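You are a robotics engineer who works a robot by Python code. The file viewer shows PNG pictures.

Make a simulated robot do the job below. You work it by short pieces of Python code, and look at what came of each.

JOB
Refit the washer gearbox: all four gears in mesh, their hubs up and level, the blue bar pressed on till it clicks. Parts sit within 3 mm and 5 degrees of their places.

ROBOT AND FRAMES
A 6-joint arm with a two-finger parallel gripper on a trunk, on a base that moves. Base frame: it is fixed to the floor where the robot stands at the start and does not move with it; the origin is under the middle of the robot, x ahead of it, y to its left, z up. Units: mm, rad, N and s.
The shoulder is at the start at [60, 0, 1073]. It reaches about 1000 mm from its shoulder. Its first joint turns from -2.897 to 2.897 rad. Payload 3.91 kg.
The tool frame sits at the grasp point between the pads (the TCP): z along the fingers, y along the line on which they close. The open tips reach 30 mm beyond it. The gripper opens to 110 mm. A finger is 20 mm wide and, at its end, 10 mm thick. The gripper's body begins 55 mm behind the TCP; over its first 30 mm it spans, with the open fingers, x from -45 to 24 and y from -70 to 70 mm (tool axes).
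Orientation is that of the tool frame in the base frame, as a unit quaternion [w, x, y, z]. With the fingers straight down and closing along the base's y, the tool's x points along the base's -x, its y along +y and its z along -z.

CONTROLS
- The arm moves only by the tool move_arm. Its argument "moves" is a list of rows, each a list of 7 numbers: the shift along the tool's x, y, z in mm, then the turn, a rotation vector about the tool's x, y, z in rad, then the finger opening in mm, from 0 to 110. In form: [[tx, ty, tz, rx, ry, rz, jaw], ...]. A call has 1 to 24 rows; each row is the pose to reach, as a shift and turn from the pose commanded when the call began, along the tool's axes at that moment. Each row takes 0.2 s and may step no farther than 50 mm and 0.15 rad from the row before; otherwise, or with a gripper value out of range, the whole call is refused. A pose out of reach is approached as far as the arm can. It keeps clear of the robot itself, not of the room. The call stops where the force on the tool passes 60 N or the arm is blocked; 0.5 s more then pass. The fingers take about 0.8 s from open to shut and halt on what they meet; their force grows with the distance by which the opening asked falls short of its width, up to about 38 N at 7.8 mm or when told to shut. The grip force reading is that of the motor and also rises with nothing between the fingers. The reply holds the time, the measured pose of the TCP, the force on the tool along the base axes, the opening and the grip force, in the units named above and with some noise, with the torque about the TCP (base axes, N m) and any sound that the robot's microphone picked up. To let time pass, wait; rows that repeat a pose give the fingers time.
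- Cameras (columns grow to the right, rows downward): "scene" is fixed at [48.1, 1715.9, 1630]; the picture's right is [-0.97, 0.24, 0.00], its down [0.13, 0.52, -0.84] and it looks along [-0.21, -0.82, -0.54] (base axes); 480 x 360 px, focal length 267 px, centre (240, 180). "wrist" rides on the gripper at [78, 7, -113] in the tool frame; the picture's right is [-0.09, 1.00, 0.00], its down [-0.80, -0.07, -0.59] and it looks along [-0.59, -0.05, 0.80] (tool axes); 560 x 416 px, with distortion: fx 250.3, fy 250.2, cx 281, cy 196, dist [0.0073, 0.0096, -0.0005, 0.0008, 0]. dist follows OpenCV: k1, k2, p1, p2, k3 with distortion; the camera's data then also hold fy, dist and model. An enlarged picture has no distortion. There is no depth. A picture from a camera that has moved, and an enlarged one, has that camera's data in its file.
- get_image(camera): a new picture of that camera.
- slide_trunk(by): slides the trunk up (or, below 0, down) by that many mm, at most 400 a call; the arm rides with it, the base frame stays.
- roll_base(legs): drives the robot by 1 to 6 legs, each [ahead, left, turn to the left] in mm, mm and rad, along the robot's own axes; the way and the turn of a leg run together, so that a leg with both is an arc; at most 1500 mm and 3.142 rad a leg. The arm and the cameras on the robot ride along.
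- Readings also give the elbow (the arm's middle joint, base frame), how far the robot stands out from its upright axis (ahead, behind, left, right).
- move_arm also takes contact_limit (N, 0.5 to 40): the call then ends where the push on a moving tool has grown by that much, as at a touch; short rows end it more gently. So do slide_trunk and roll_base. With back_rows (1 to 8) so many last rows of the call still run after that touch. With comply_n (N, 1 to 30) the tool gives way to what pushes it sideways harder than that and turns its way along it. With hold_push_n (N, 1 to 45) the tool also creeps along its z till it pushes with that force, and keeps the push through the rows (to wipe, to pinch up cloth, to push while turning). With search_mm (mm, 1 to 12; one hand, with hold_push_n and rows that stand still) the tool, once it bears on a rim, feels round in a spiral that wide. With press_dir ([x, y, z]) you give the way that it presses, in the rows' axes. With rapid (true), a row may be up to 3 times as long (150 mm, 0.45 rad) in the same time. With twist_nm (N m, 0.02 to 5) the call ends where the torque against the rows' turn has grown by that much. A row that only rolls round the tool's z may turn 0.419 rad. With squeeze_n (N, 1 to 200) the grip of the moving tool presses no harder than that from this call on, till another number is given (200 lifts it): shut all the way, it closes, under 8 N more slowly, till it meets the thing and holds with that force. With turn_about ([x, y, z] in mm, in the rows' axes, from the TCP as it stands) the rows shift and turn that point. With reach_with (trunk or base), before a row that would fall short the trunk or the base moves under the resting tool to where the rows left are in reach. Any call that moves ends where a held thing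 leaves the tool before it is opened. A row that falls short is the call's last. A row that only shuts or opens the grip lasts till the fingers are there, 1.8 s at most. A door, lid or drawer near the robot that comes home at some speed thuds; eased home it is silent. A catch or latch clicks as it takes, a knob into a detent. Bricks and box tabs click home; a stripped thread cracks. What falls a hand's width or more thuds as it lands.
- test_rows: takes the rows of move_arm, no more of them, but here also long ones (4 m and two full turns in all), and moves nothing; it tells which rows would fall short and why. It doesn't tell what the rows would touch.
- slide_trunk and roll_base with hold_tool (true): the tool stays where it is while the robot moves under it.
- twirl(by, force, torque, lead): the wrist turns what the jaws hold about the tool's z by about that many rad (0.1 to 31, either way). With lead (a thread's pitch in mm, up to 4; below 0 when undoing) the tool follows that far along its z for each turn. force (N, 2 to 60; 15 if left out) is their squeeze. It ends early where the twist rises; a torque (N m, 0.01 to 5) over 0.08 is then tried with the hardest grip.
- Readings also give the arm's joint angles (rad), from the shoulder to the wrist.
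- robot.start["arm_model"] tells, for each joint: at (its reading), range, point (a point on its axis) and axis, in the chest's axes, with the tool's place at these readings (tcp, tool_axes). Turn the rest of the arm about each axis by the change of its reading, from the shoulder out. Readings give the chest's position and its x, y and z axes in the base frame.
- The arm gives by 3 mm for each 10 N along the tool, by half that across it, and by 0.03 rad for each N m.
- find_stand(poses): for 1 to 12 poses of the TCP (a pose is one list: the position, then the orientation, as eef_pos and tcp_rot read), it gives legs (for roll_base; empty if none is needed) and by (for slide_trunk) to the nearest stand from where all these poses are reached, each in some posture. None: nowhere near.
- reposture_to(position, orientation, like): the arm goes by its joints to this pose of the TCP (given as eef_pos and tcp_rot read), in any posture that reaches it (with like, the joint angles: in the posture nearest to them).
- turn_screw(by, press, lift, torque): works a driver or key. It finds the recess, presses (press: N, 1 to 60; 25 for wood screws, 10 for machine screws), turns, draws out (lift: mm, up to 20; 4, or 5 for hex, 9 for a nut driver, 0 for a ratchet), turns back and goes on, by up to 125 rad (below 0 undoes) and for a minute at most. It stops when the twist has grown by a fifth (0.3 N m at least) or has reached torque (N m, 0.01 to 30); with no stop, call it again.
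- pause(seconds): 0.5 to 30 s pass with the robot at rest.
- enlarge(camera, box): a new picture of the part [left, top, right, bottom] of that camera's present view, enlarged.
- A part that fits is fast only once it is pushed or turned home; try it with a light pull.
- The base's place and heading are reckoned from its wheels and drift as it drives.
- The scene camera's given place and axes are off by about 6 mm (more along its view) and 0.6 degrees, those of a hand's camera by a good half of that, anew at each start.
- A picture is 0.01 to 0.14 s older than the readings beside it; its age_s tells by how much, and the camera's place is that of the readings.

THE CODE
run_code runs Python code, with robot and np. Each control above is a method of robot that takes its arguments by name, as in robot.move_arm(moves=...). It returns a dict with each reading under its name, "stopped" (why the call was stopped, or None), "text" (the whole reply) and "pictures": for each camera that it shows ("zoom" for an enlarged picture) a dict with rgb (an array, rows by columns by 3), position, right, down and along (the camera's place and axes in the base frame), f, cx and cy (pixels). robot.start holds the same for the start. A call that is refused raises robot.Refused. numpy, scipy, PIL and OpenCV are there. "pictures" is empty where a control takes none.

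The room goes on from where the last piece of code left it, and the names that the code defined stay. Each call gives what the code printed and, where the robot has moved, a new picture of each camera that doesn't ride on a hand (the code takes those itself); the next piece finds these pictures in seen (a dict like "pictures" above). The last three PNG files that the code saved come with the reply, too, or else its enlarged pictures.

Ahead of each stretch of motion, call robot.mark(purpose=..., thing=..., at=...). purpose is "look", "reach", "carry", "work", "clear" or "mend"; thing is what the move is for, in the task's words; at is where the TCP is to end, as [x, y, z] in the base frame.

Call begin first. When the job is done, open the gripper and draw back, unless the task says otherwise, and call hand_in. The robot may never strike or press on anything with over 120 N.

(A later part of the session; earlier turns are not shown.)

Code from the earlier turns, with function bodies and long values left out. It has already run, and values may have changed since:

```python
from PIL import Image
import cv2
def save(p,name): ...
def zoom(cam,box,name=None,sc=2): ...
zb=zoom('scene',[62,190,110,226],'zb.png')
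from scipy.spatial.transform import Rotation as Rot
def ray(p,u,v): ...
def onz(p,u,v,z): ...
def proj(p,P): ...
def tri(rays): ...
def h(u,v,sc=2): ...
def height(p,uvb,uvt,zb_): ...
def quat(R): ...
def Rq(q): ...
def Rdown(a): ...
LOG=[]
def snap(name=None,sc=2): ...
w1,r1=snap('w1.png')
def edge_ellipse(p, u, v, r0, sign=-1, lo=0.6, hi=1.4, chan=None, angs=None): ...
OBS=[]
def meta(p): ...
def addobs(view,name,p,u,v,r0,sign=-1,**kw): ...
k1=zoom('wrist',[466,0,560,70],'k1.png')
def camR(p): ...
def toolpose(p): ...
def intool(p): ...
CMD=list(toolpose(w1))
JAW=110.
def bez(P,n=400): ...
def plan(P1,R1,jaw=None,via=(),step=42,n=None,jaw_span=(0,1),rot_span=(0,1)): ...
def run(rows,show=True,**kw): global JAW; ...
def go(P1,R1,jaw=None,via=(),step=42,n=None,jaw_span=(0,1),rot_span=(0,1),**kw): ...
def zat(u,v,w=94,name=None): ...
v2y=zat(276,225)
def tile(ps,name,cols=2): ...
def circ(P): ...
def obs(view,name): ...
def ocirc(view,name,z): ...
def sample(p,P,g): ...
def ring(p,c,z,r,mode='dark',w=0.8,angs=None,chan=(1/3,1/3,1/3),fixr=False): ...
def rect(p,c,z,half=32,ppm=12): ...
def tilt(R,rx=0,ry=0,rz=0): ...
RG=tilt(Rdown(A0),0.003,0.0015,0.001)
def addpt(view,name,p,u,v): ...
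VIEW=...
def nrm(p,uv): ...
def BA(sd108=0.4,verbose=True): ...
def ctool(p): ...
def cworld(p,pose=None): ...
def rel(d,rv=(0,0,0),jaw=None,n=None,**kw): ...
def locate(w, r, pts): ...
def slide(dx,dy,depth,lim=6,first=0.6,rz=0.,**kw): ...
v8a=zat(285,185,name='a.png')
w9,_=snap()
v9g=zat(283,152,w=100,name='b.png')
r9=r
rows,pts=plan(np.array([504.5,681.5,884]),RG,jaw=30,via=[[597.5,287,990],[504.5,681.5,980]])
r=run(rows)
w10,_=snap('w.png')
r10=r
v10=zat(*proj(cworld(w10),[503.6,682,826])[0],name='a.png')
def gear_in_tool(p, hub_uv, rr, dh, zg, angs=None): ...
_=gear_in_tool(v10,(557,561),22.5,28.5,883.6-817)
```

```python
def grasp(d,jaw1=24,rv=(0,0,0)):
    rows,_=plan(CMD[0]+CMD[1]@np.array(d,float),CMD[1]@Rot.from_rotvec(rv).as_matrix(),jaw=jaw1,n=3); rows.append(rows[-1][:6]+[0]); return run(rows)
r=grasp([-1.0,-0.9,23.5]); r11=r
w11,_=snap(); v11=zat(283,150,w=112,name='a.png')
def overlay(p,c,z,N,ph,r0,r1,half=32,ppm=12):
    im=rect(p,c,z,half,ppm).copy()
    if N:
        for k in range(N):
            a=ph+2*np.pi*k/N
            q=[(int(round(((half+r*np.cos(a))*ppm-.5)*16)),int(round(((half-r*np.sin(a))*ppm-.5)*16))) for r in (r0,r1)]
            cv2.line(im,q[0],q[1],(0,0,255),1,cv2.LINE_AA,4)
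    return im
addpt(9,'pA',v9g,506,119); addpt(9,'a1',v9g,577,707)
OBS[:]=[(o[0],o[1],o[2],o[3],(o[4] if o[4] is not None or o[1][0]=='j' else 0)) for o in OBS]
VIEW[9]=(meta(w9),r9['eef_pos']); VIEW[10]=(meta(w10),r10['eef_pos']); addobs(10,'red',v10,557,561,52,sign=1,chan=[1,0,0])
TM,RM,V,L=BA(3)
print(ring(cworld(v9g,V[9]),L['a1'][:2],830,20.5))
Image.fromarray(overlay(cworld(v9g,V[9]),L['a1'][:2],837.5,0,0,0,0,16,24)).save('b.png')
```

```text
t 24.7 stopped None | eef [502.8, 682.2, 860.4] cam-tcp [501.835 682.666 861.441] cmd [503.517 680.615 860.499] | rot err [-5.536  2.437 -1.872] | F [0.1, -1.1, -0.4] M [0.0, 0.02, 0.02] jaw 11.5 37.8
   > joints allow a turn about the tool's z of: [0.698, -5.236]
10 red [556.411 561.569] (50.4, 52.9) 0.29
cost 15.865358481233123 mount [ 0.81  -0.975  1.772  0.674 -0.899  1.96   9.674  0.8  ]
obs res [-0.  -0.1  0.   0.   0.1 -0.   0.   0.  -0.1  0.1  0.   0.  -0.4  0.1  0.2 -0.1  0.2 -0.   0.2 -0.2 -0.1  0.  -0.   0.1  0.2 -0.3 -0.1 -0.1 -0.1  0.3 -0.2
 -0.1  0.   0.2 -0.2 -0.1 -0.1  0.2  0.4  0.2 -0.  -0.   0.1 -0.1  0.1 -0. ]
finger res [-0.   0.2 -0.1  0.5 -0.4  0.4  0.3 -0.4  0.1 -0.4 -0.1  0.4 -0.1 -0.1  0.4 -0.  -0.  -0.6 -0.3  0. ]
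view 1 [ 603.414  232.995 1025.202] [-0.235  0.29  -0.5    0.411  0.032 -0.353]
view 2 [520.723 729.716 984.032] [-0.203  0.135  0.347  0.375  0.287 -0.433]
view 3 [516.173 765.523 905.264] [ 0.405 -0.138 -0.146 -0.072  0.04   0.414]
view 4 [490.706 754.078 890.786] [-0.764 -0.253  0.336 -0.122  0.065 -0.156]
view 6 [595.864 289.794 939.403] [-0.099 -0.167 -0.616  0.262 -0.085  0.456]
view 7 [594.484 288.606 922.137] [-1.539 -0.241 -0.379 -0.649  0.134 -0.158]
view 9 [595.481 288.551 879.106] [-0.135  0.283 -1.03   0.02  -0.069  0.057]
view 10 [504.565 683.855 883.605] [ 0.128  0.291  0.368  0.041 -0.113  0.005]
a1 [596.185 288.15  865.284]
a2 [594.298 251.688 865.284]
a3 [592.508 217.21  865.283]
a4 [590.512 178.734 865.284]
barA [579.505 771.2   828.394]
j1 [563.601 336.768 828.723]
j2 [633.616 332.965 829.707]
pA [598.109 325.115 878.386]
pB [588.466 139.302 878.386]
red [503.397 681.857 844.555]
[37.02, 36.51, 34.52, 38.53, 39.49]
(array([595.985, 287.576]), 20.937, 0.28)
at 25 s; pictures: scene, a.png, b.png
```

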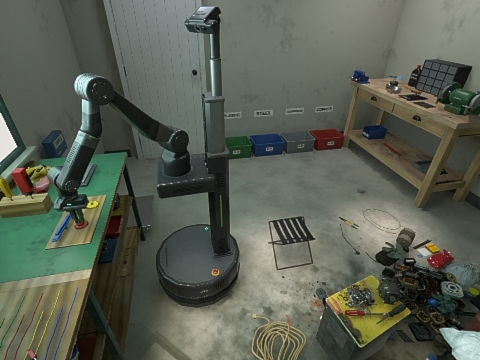

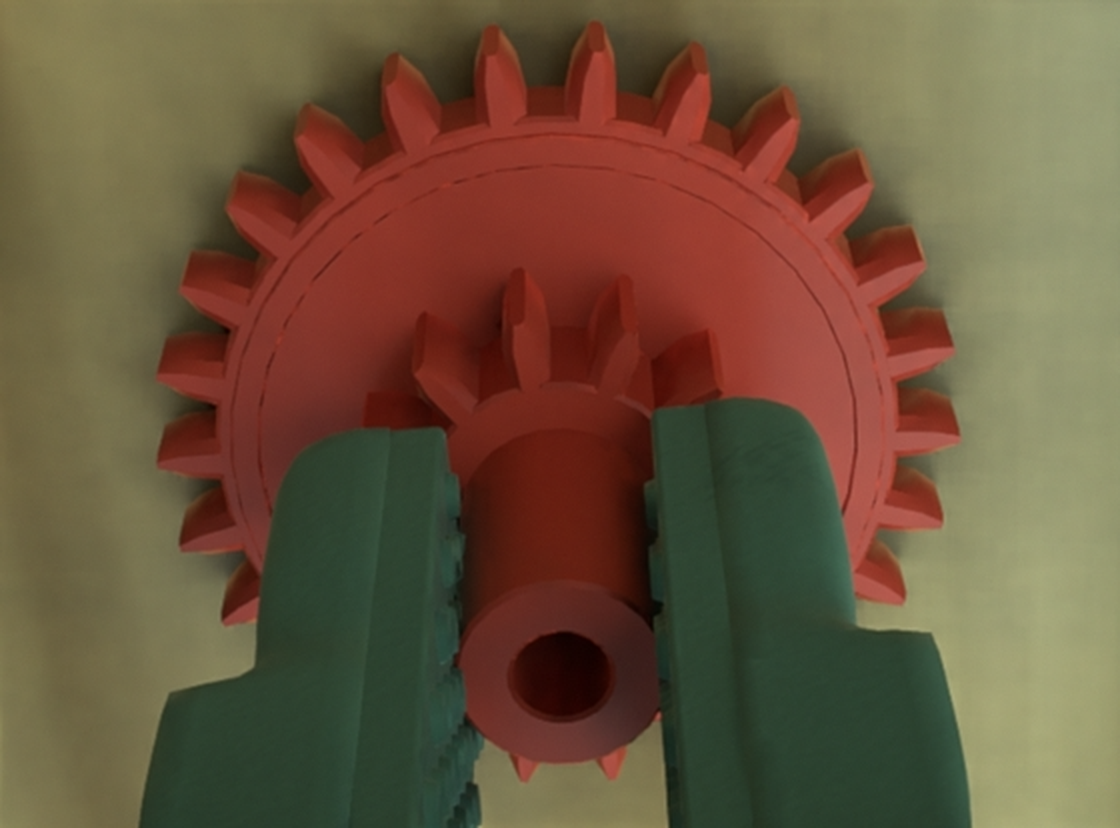

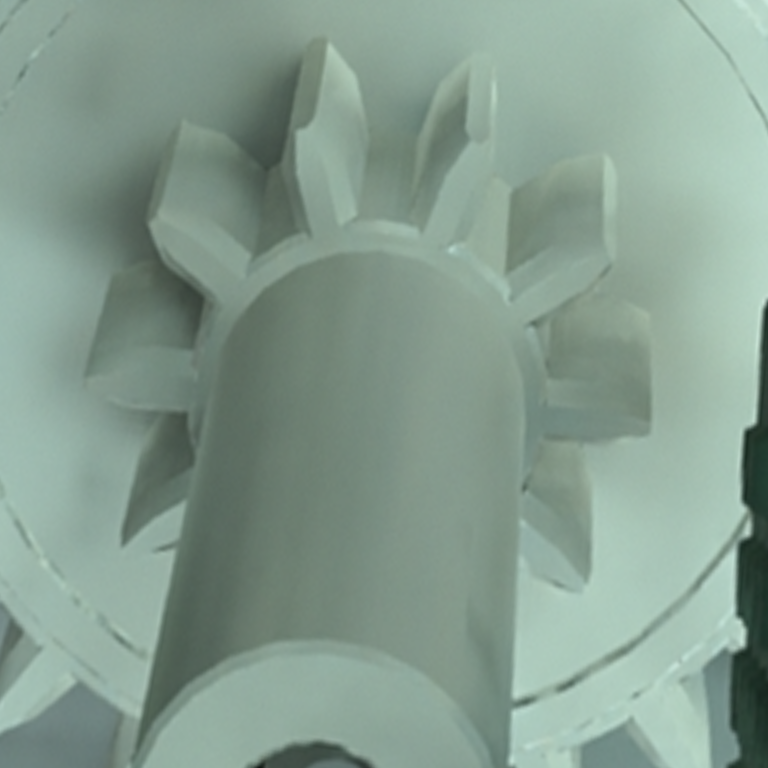

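```python
_=gear_in_tool(v11,(562,677),22.5,28.5,43.5,angs=np.arange(-110,110,2))
def phase(p,c,z,uvs,N):
    P=np.array([onz(p,*h(*uv),z)[:2] for uv in uvs])-c; a=np.arctan2(P[:,1],P[:,0]); ph=np.angle(np.exp(1j*N*a).mean())/N
    print('r',np.linalg.norm(P,axis=1),'ang',np.degrees(a),'dev',np.degrees(np.angle(np.exp(1j*N*(a-ph)))/N)); return ph
cR=_[1][2]
phR=phase(ctool(v11),cR,44.3,[(159,468),(158,377),(182,289),(229,211),(298,143),(388,92),(489,62),(597,58),(701,80),(795,124),(871,187),(924,263),(954,347),(960,436)],26)
print(np.degrees(phR))
```

```text
42.5 hub [ 0.581  0.028 14.   ] ring [ 0.868 -0.106] 22.396 0.94
43.5 hub [-0.044 -0.019 15.   ] ring [ 0.362 -0.144] 22.54 0.94
44.5 hub [-0.668 -0.067 16.   ] ring [-0.148 -0.186] 22.688 0.94
r [27.904 27.815 27.711 27.548 27.43  27.275 27.294 27.297 27.329 27.512 27.705 27.829 27.927 27.971] ang [-87.934 -73.643 -59.698 -46.245 -32.446 -18.202  -4.043  10.311  24.526  38.677  52.542  66.035  79.485  93.318] dev [-0.981 -0.537 -0.438 -0.832 -0.879 -0.481 -0.168  0.34   0.709  1.014  1.033  0.679  0.283  0.27 ]
-3.8752719955671777
at 25 s; pictures: none, as the robot has not moved
```

```python
def RT(deg): return tilt(Rdown(np.radians(deg)),0.003,0.0015,0.002)
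robot.mark(purpose='carry',thing='red gear',at=[594.4,251.2,881])
T=np.array([595.7,249.5,919.5])
rows,pts=plan(T,RT(83.7),jaw=0,via=[[*CMD[0][:2],1000],[*T[:2],1000],[*T[:2],965]]); print(pts[:4],pts[-5:])
r=run(rows); r12=r
w12,_=snap('w.png')
v12p=zat(*proj(cworld(w12),(L['pA']+L['a1'])/2)[0],w=112,name='a.png'); v12a=zat(285,203,name='b.png'); v12g=zat(283,150,w=112)
```

```text
[[503.632 680.079 868.42 ]
 [505.309 672.237 890.7  ]
 [511.069 645.296 918.938]
 [518.634 609.916 938.752]] [[578.116 331.737 974.506]
 [586.608 292.019 967.118]
 [593.912 257.863 949.195]
 [595.669 249.646 927.444]
 [595.7   249.5   919.5  ]]
t 28.9 stopped None | eef [596.7, 251.5, 921.3] cam-tcp [596.852 250.805 921.16 ] cmd [595.7 249.5 919.5] | rot err [-2.643 -2.354  2.856] | F [-0.1, 0.2, 0.3] M [0.01, 0.02, -0.04] jaw 11.5 38.1
   > joints allow a turn about the tool's z of: [1.396, -4.363]
at 29 s; pictures: scene, w.png, a.png, b.png
```

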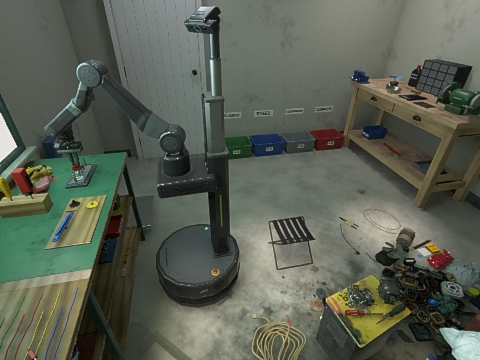

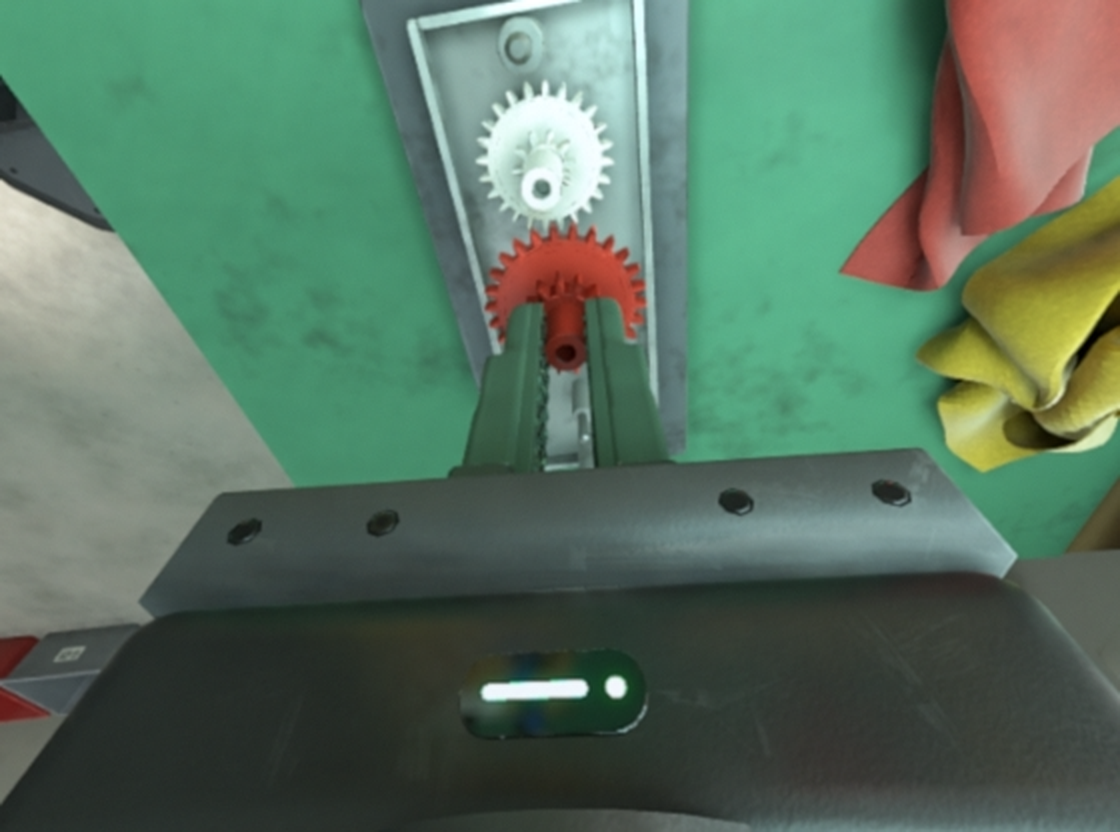

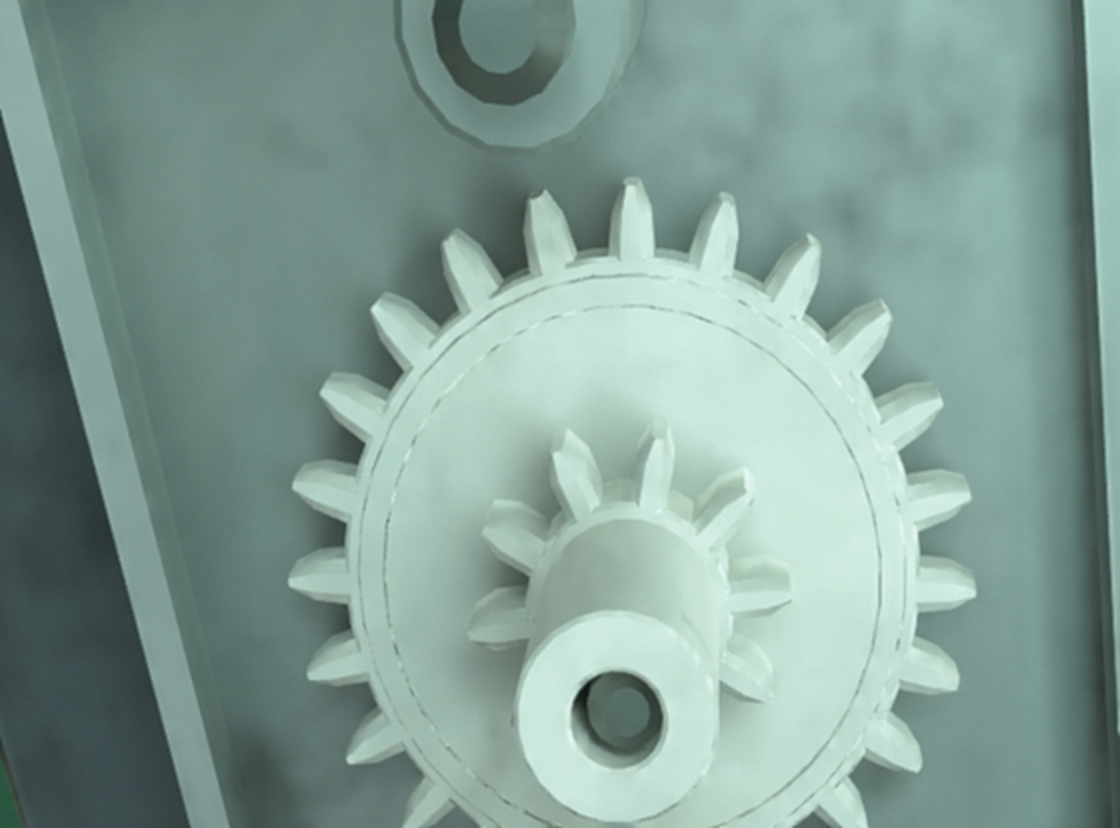

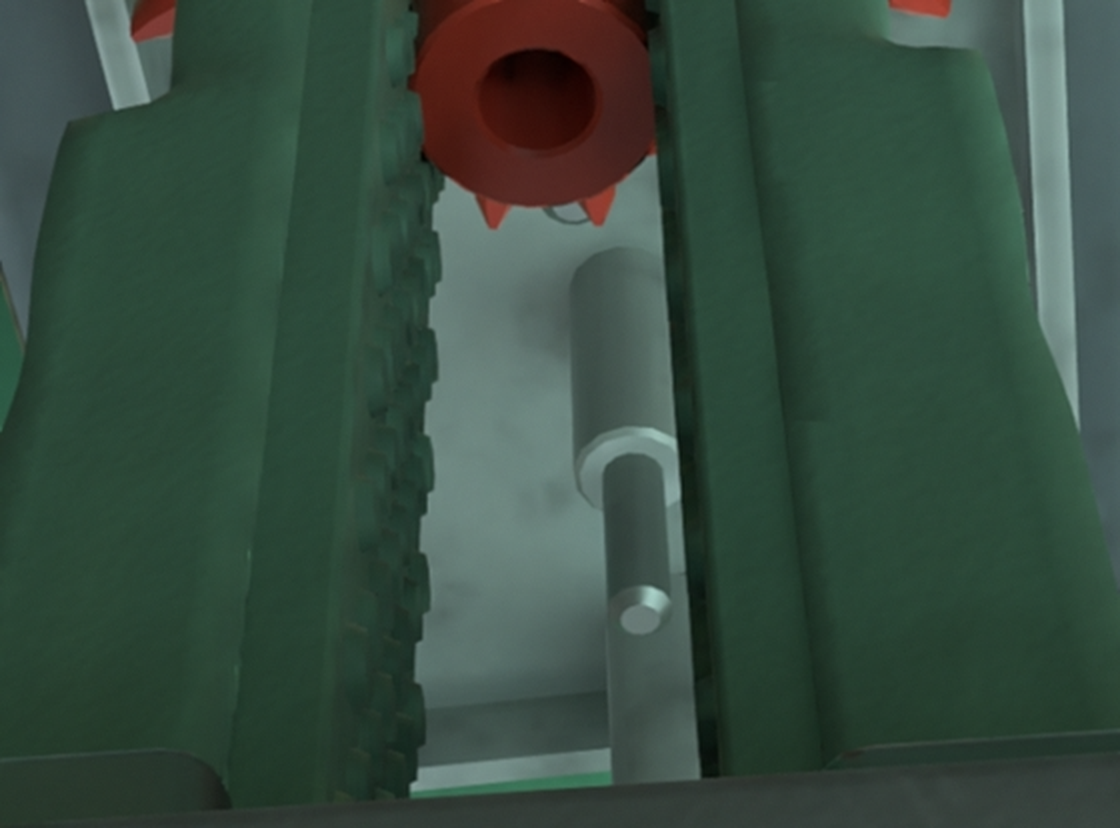

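```python
def addtips(view,w,r,lst,verbose=False):
    global TM,RM,V,L
    for n,p,u,v in lst: addpt(view,n,p,u,v)
    OBS[:]=[(o[0],o[1],o[2],o[3],(o[4] if o[4] is not None or o[1][0]=='j' else 0)) for o in OBS]
    VIEW[view]=(meta(w),r['eef_pos']); TM,RM,V,L=BA(3,verbose)
    print('pose',V[view][0],'heading',np.degrees(np.arctan2(V[view][1][1,0],V[view][1][0,0])),'zaxis',V[view][1][:,2])
    for n,p,u,v in lst: print('  res',n,proj(cworld(meta(p),V[view]),L[n])[0]*2+.5-[u,v])
addtips(12,w12,r12,[('a1',v12p,627,711),('a4',v12a,639,618),('pA',v12p,499,28)])
print('a2 in tool',V[12][1].T@(L['a2']-V[12][0]))
_=gear_in_tool(v12g,(562,677),22.5,28.5,43.2,angs=np.arange(-110,110,2))
pw=cworld(v12p,V[12])
for z in (830,831): print(ring(pw,L['a1'][:2],z,20.5))
cW=ring(pw,L['a1'][:2],830.5,20.5)[0]
print(np.degrees(phase(pw,cW,838,[(468,633),(484,533),(556,458),(658,440),(751,488),(791,592),(768,697)],10)))
print('hub top',tri([ray(pw,*h(617,720)),(np.r_[cW,0],np.array([0,0,1.]))]))
```

```text
pose [596.413 251.02  921.592] heading 84.0537510230219 zaxis [ 0.  0. -1.]
  res a1 [-0.618  0.251]
  res a4 [0.563 0.169]
  res pA [ 0.1   -0.163]
a2 in tool [ 0.418 -2.079 56.608]
42.2 hub [ 0.77   0.046 13.7  ] ring [0.693 0.221] 22.728 0.69
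43.2 hub [ 0.145 -0.002 14.7  ] ring [0.181 0.177] 22.875 0.7
44.2 hub [-0.48 -0.05 15.7 ] ring [-0.232  0.072] 22.92 0.7
(array([595.699, 288.176]), 20.501, 0.53)
(array([595.773, 288.374]), 20.4, 0.53)
r [11.882 11.534 11.249 11.47  12.003 11.787 11.7  ] ang [175.672 141.59  104.821  67.538  31.894  -4.529 -41.226] dev [-0.292  1.626  0.858 -0.425 -0.07  -0.492 -1.19 ]
-4.036465007294468
hub top (array([595.773, 288.261, 867.073]), [np.float64(0.03781688524591734), np.float64(0.03781688524581524)])
at 29 s; pictures: none, as the robot has not moved
```

```python
print(onz(ctool(v12a),*h(537,102),14.7))
r=rel([-0.1,-1.3,5],rv=(0,0,0.004),n=2); r13=r
w13,_=snap()
def tipviews(w,names,name='a.png',S=110):
    # enlarged pictures round the predicted tips; returns pics and crop origins
    out={};ims=[]
    for n in names:
        p=zat(*proj(cworld(w),L[n])[0]); uv=proj(cworld(p),L[n])[0]; o=np.round(uv).astype(int)-S//2
        im=cv2.copyMakeBorder(p['rgb'],S,S,S,S,cv2.BORDER_CONSTANT)[o[1]+S:o[1]+2*S,o[0]+S:o[0]+2*S].astype(float)
        im=(im-np.percentile(im,1))/(np.percentile(im,99.5)-np.percentile(im,1))
        ims.append(cv2.resize((np.clip(im,0,1)**0.8*255).astype(np.uint8),None,fx=4,fy=4,interpolation=cv2.INTER_CUBIC)); out[n]=(p,o,len(ims)-1,S)
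    Image.fromarray(np.hstack(ims)).save(name); return out
def pick(tv,n,u,v):
    p,o,i,S=tv[n]; uu,vv=h(u-i*S*4,v,4); return (n,p,(o[0]+uu)*2+.5,(o[1]+vv)*2+.5)
tv13=tipviews(w13,['pA','a1','a4']); v13g=zat(283,150,w=112); tile([v11,v13g],'b.png')
```

```text
[ 0.258 -0.06  14.7  ]
t 29.5 stopped None | eef [595.1, 251.8, 915.7] cam-tcp [594.504 250.685 915.426] cmd [594.389 249.556 914.502] | rot err [-1.777 -0.283  1.474] | F [0.9, -0.1, 0.9] M [-0.01, -0.01, 0.0] jaw 11.5 38.1
   > joints allow a turn about the tool's z of: [1.396, -4.363]
at 30 s; pictures: scene, a.png, b.png
```

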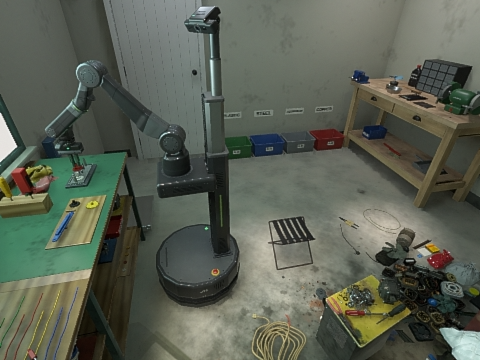

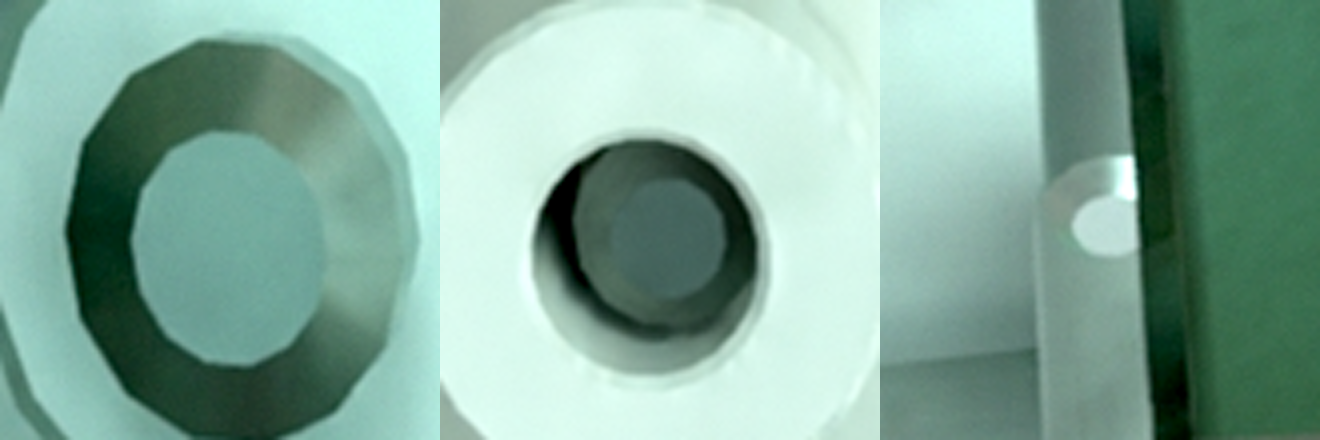

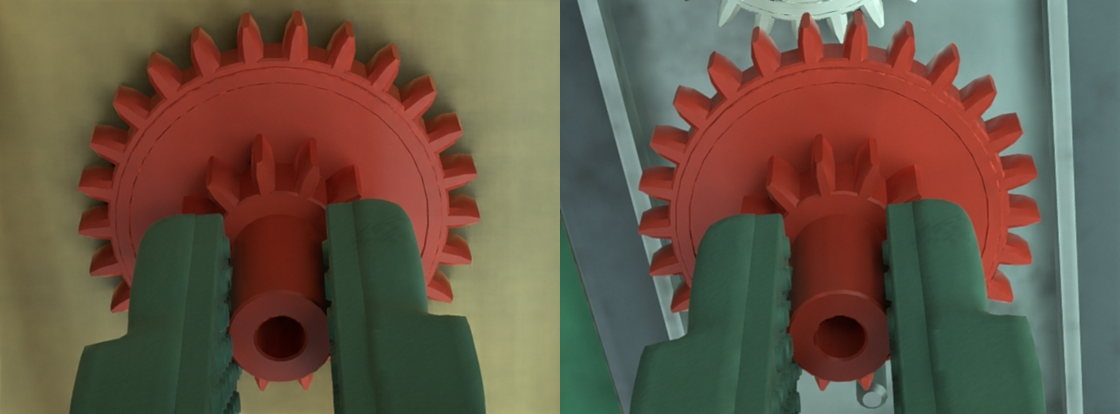

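```python
addtips(13,w13,r13,[pick(tv13,'pA',230,248),pick(tv13,'a1',668,238),pick(tv13,'a4',1111,226)])
d=V[13][1].T@(L['a2']-V[13][0])-[0.45,-0.05,0]; print(d)
if np.hypot(d[0],d[1])<1.0:
    r=slide(float(d[0]),float(d[1])+0.2,float(V[13][0][2]-881.8+2),lim=5); r14=r
    w14,_=snap(); v14=zat(283,150,w=125,name='a.png'); z14=zoom('scene',[55,152,107,191],'c.png')
```

```text
pose [594.483 251.188 915.527] heading 83.60868650098551 zaxis [-0.001  0.001 -1.   ]
  res pA [0.108 0.168]
  res a1 [ 0.039 -0.297]
  res a4 [-0.439  0.158]
[-0.044  0.113 50.545]
t 31.6 stopped None | eef [593.2, 251.3, 880.7] cam-tcp [594.803 251.788 882.16 ] cmd [594.642 249.584 878.775] | rot err [-3.97  -2.448 -1.745] | F [-0.3, -0.1, 3.3] M [0.01, -0.05, 0.02] jaw 11.5 37.9
   > joints allow a turn about the tool's z of: [1.396, -4.363]
at 32 s; pictures: scene, a.png, c.png
```

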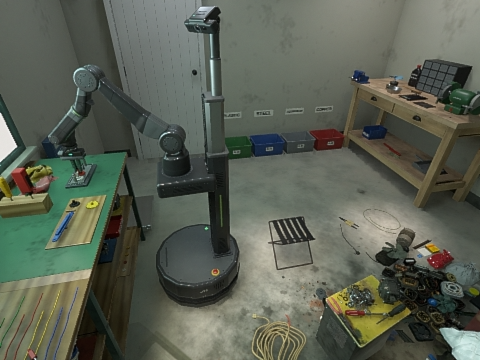

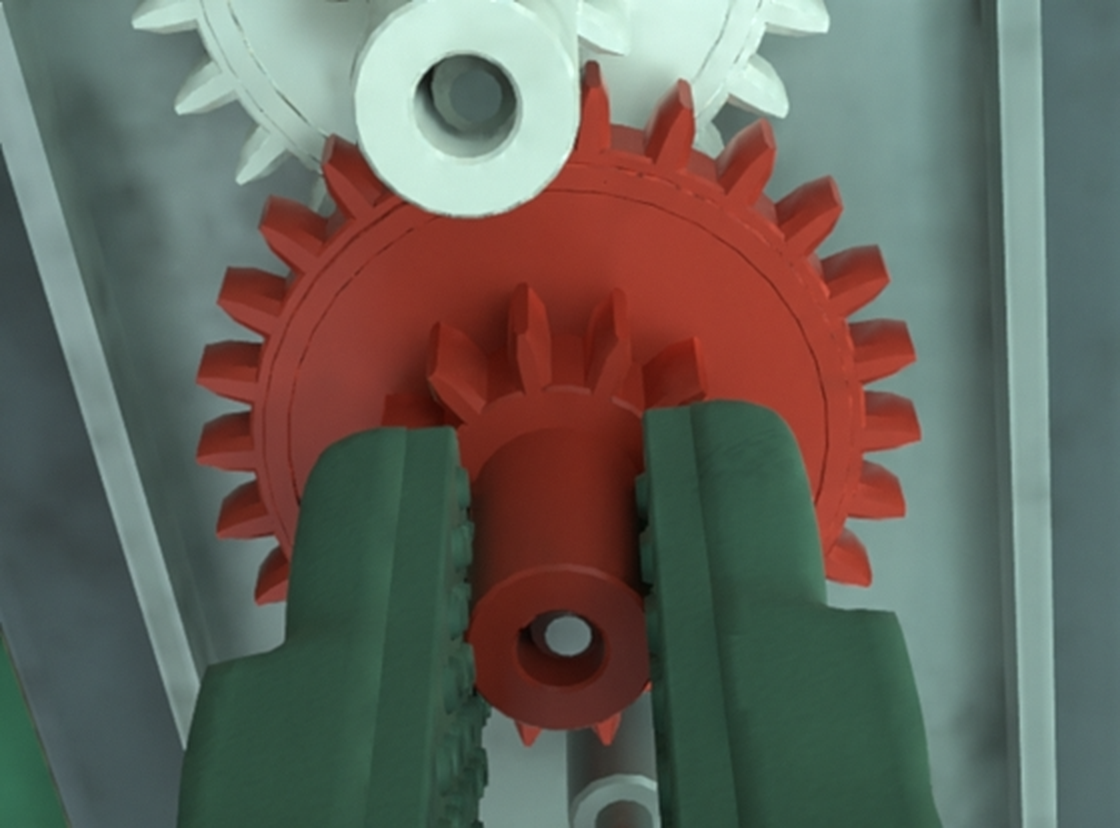

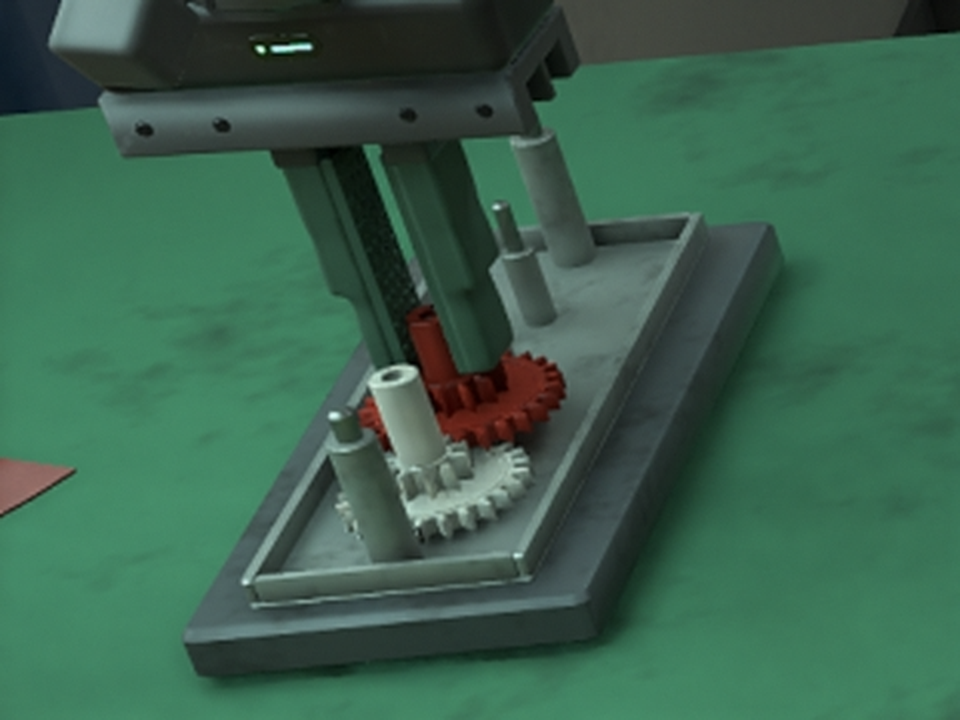

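```python
robot.mark(purpose='clear',thing='red gear',at=[594.5,251,910])
r=run([[0,0,0,0,0,0,30]]); r15=r
w15,_=snap(); v15g=zat(283,150,w=125,name='b.png')
print(circ([onz(cworld(k1,V[1]),*h(*t),817) for t in [(765,400),(900,535),(1100,40),(860,180),(1030,478)]]))
print('yellow',onz(cworld(v2y,V[2]),279,240,817),onz(cworld(v2y,V[2]),279,284,829.5))
zb2=zoom('scene',[62,190,110,226]); tile([zb,zb2],'a.png')
print('block',onz(cworld(w1,V[1]),*h(928,254),805),onz(cworld(w1,V[1]),*h(997,295),872),onz(cworld(w1,V[1]),*h(1015,372),872))
print('body',[onz(ctool(w1),*h(*uv),-80) for uv in [(140,625),(1010,580)]])
```

```text
t 32.8 stopped None | eef [593.1, 250.8, 881.0] cam-tcp [593.925 249.463 882.152] cmd [594.642 249.584 878.775] | rot err [-2.113 -0.241  0.498] | F [-0.8, -0.1, 0.1] M [0.01, -0.03, 0.0] jaw 30.6 0.1
   > mean force: [0.21, -0.05, 0.02]
   > joints allow a turn about the tool's z of: [1.396, -4.363]
(array([566.022, 515.41 ]), np.float64(18.594), np.float64(0.399))
yellow [484.012 540.202 817.   ] [483.72  536.877 829.5  ]
block [675.404 473.858 805.   ] [673.833 472.756 872.   ] [729.995 505.682 872.   ]
body [array([ 26.945, -47.944, -80.   ]), array([ 27.315,  48.316, -80.   ])]
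at 33 s; pictures: scene, b.png, a.png
```

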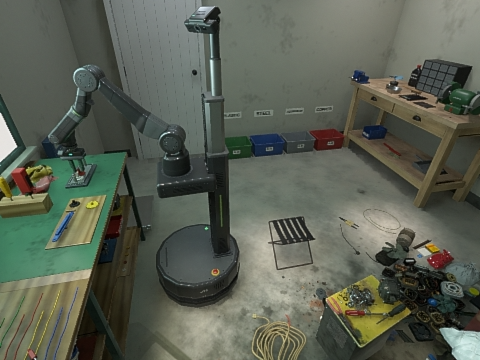

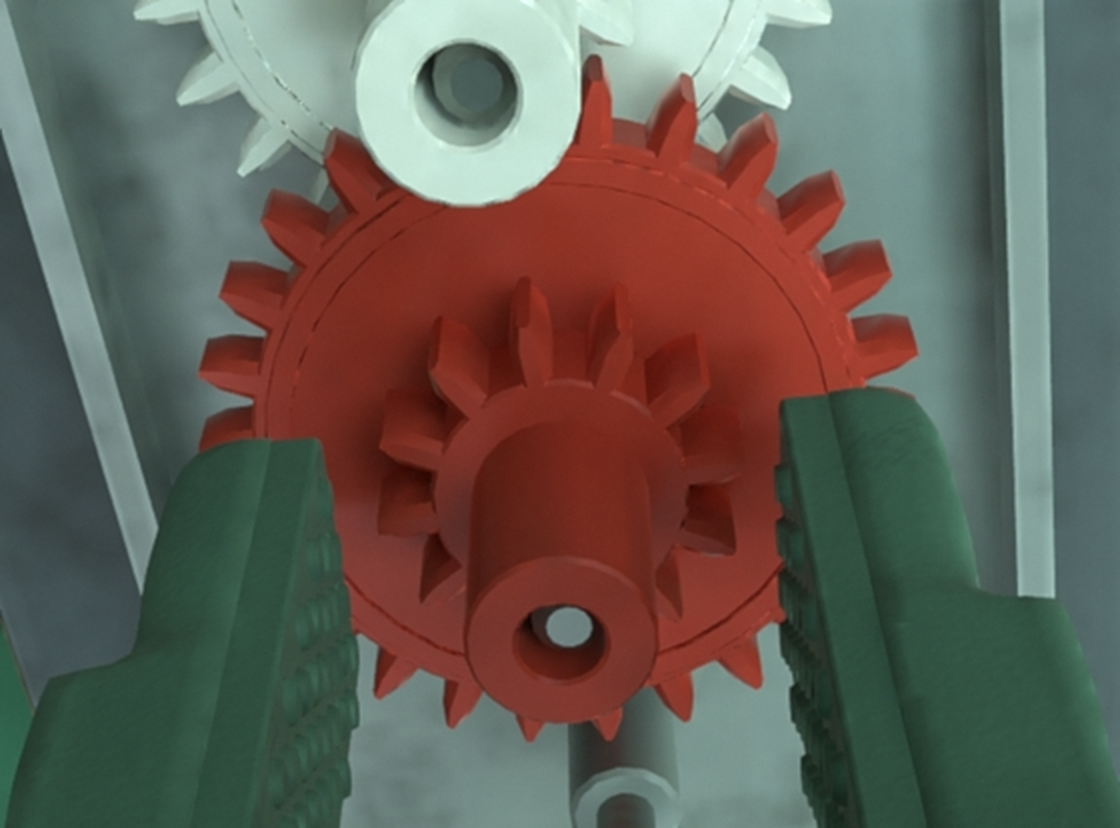

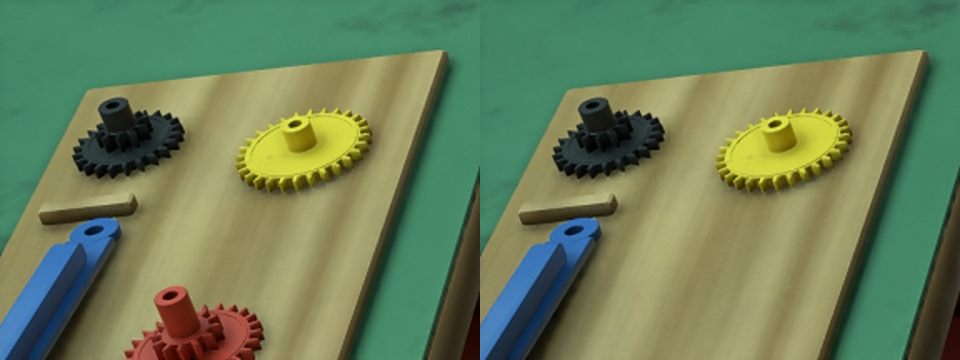

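```python
robot.mark(purpose='reach',thing='black gear',at=[566,515,857])
T=np.array([566.7,513.3,876])
rows,pts=plan(T,RT(87),jaw=30,via=[[*CMD[0][:2],975],[*T[:2],960]]); print(pts)
r=run(rows); r16=r
w16,_=snap('w.png')
v16=zat(*proj(cworld(w16),[566,515.4,822])[0],name='a.png')
v16b=zat(*proj(cworld(w16),[560,587,820])[0],name='b.png')
```

```text
[[594.585 250.125 886.148]
 [593.706 258.419 906.496]
 [590.667 287.098 929.057]
 [586.812 323.48  940.666]
 [582.787 361.471 944.948]
 [578.737 399.694 943.78 ]
 [574.742 437.404 937.431]
 [570.921 473.46  924.746]
 [567.799 502.932 903.048]
 [566.774 512.605 883.356]
 [566.7   513.3   876.   ]]
t 36.2 stopped None | eef [565.4, 514.8, 876.6] cam-tcp [565.183 514.943 876.808] cmd [566.7 513.3 876. ] | rot err [-1.621 -0.176 -3.226] | F [0.3, -0.1, 0.2] M [0.03, -0.02, 0.02] jaw 30.6 0.0
   > joints allow a turn about the tool's z of: [1.047, -4.887]
at 36 s; pictures: scene, w.png, a.png, b.png
```

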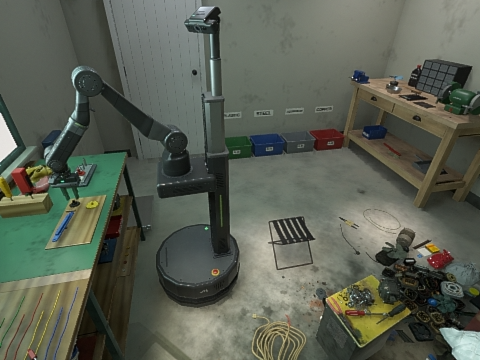

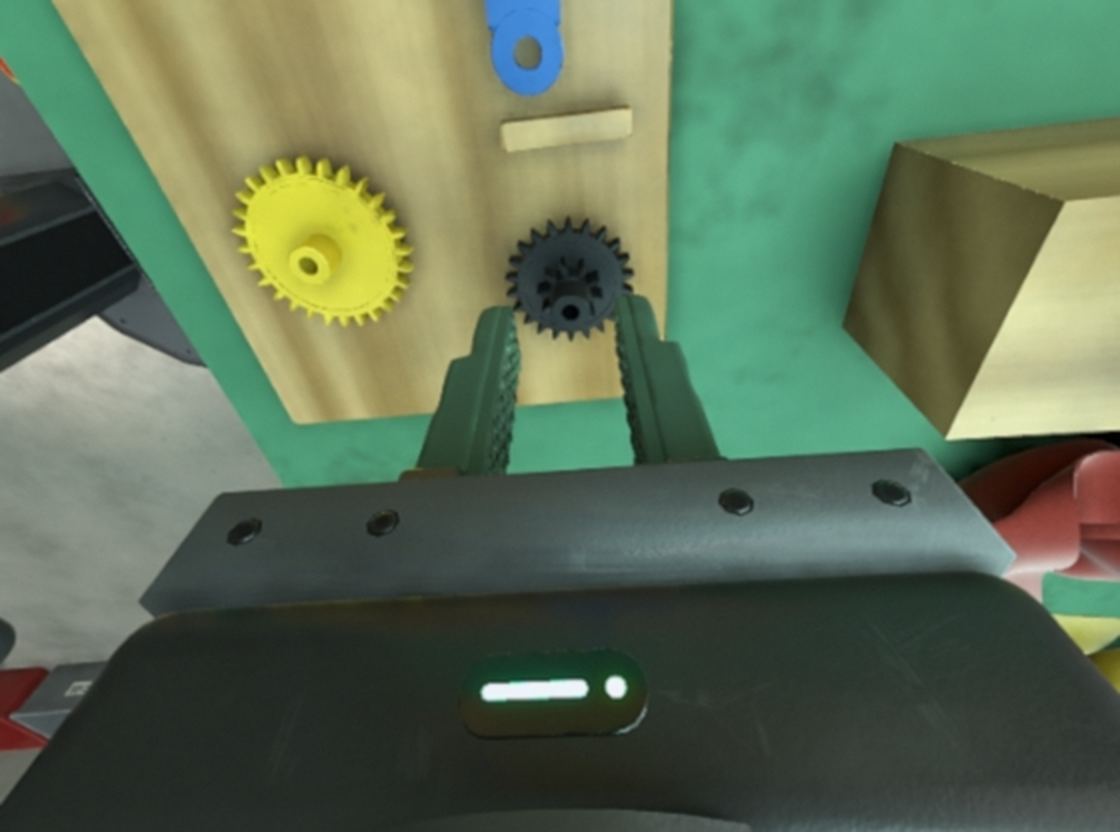

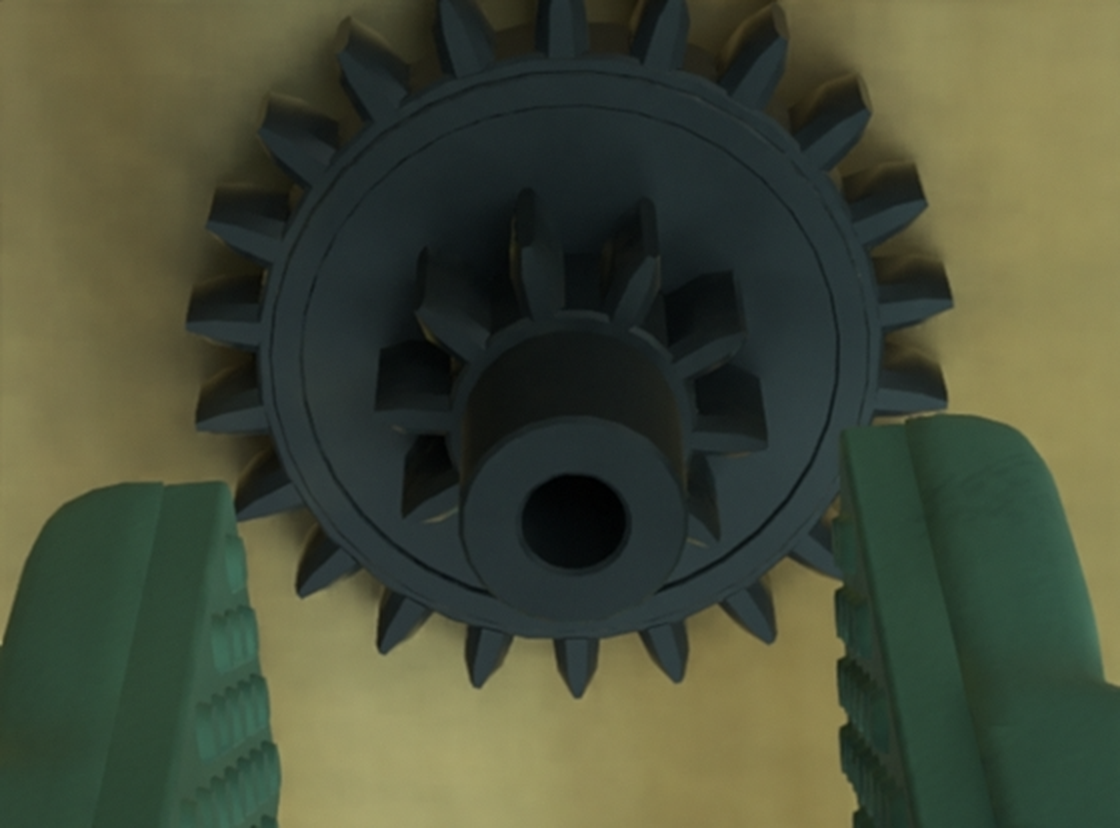

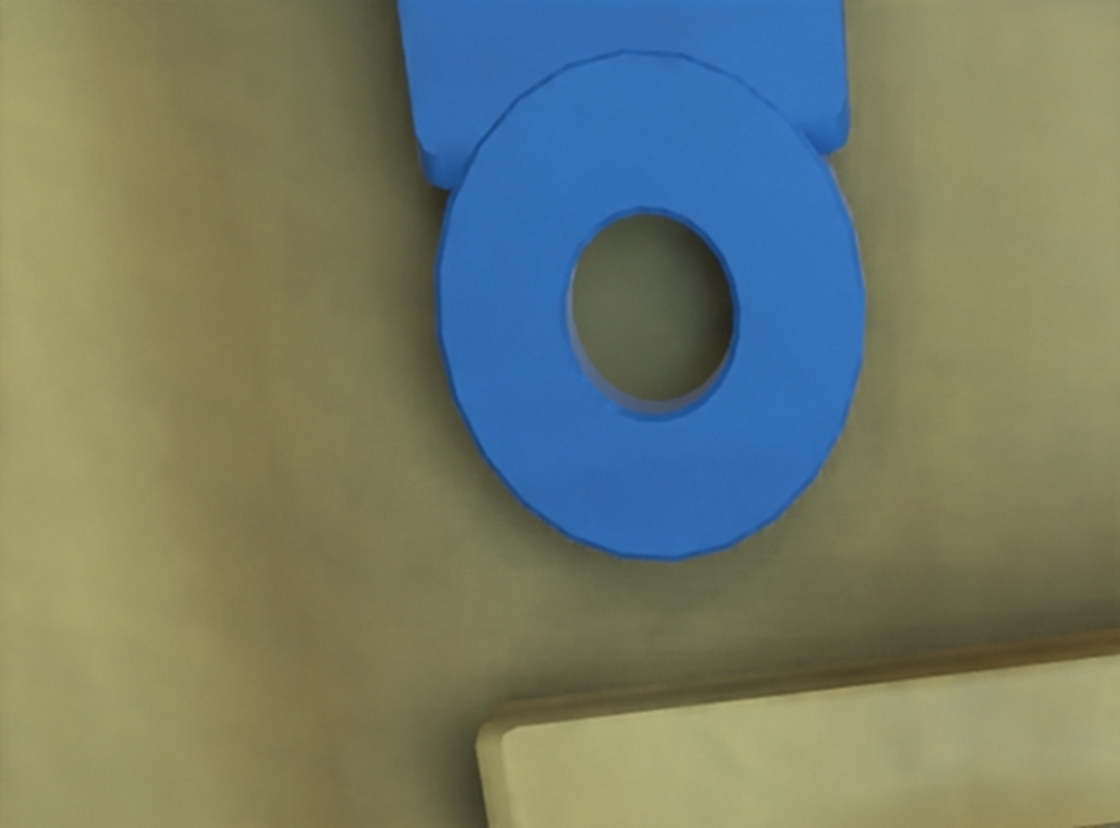

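```python
v16y=zat(160,121,w=120,name='a.png')
_=gear_in_tool(v16,(575,524),18.5,20.5,59.5)
print('pinion top',tri([ray(ctool(v16),*h(573,429)),(np.r_[_[1][2],0],np.array([0,0,1.]))]))
addtips(15,w15,r15,[('a1',v15g,475,83),('a2',v15g,568,626)])
addtips(16,w16,r16,[('barB',v16b,651,313)])
print(L['barA'],L['barB'],np.linalg.norm(L['barA']-L['barB']))
pw=cworld(v15g,V[15]); cc=ring(pw,L['a2'][:2],838.5,22.5); print(cc,L['a2'])
print('hub top',tri([ray(pw,*h(561,643)),(np.r_[cc[0],0],np.array([0,0,1.]))]))
print(np.degrees(phase(pw,cc[0],845.5,[(420,601),(378,530),(381,446),(432,372),(520,333),(622,333),(707,380),(735,549),(680,616)],12)))
```

```text
58.5 hub [ 1.301  1.648 38.   ] ring [1.064 1.761] 18.735 0.5
59.5 hub [ 0.781  1.619 39.   ] ring [0.889 1.603] 18.578 0.5
60.5 hub [ 0.261  1.59  40.   ] ring [0.439 1.57 ] 18.681 0.53
pinion top (array([ 0.888,  1.632, 50.92 ]), [np.float64(0.02983308444283348), np.float64(0.029833084442833894)])
pose [593.83  250.392 881.281] heading 83.58916824864698 zaxis [-0.001  0.001 -1.   ]
  res a1 [0.244 0.041]
  res a2 [-0.208 -0.151]
pose [565.468 514.914 876.691] heading 86.91903691501217 zaxis [-0.001  0.001 -1.   ]
  res barB [ 0.073 -0.027]
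[579.45  771.042 828.276] [564.83  587.334 818.215] 184.56307470498388
(array([593.928, 251.44 ]), 22.439, 0.31) [594.468 251.648 865.261]
hub top (array([593.942, 251.437, 866.918]), [np.float64(0.01418169122372062), np.float64(0.014181691223908825)])
r [14.293 13.984 13.506 13.097 12.688 13.122 13.706 14.145 14.315] ang [-149.667 -177.547  153.144  122.568   91.235   58.889   28.169  -32.391  -61.118] dev [-0.029  2.092  2.783  2.207  0.874 -1.472 -2.192 -2.752 -1.479]
0.3613850124651666
at 36 s; pictures: a.png
```

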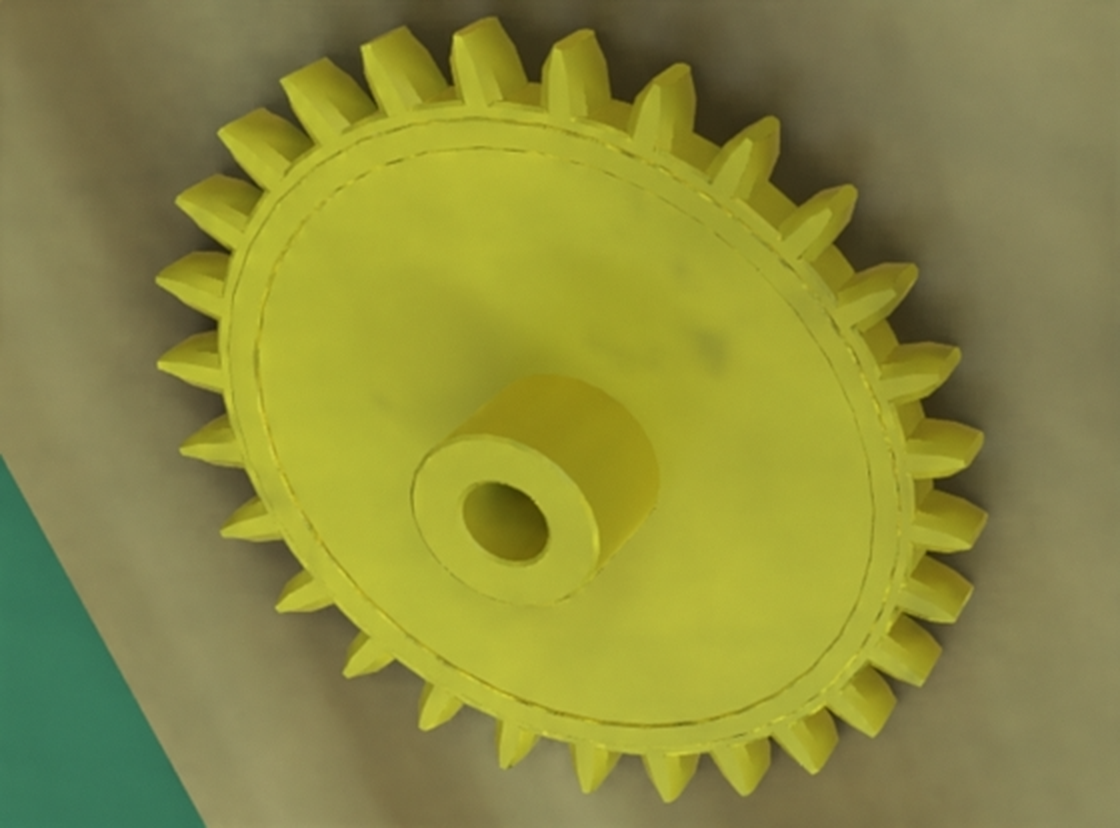

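```python
r=grasp([0.8,1.9,18.3]); r17=r
w17,_=snap(); v17=zat(283,150,w=104,name='a.png')
```

```text
t 37.7 stopped None | eef [567.3, 515.7, 858.2] cam-tcp [567.842 514.407 858.416] cmd [568.61  514.058 857.699] | rot err [-2.811  1.206 -3.023] | F [0.2, -0.2, -0.4] M [0.02, 0.02, 0.0] jaw 11.4 38.0
   > joints allow a turn about the tool's z of: [1.047, -4.887]
at 38 s; pictures: scene, a.png
```

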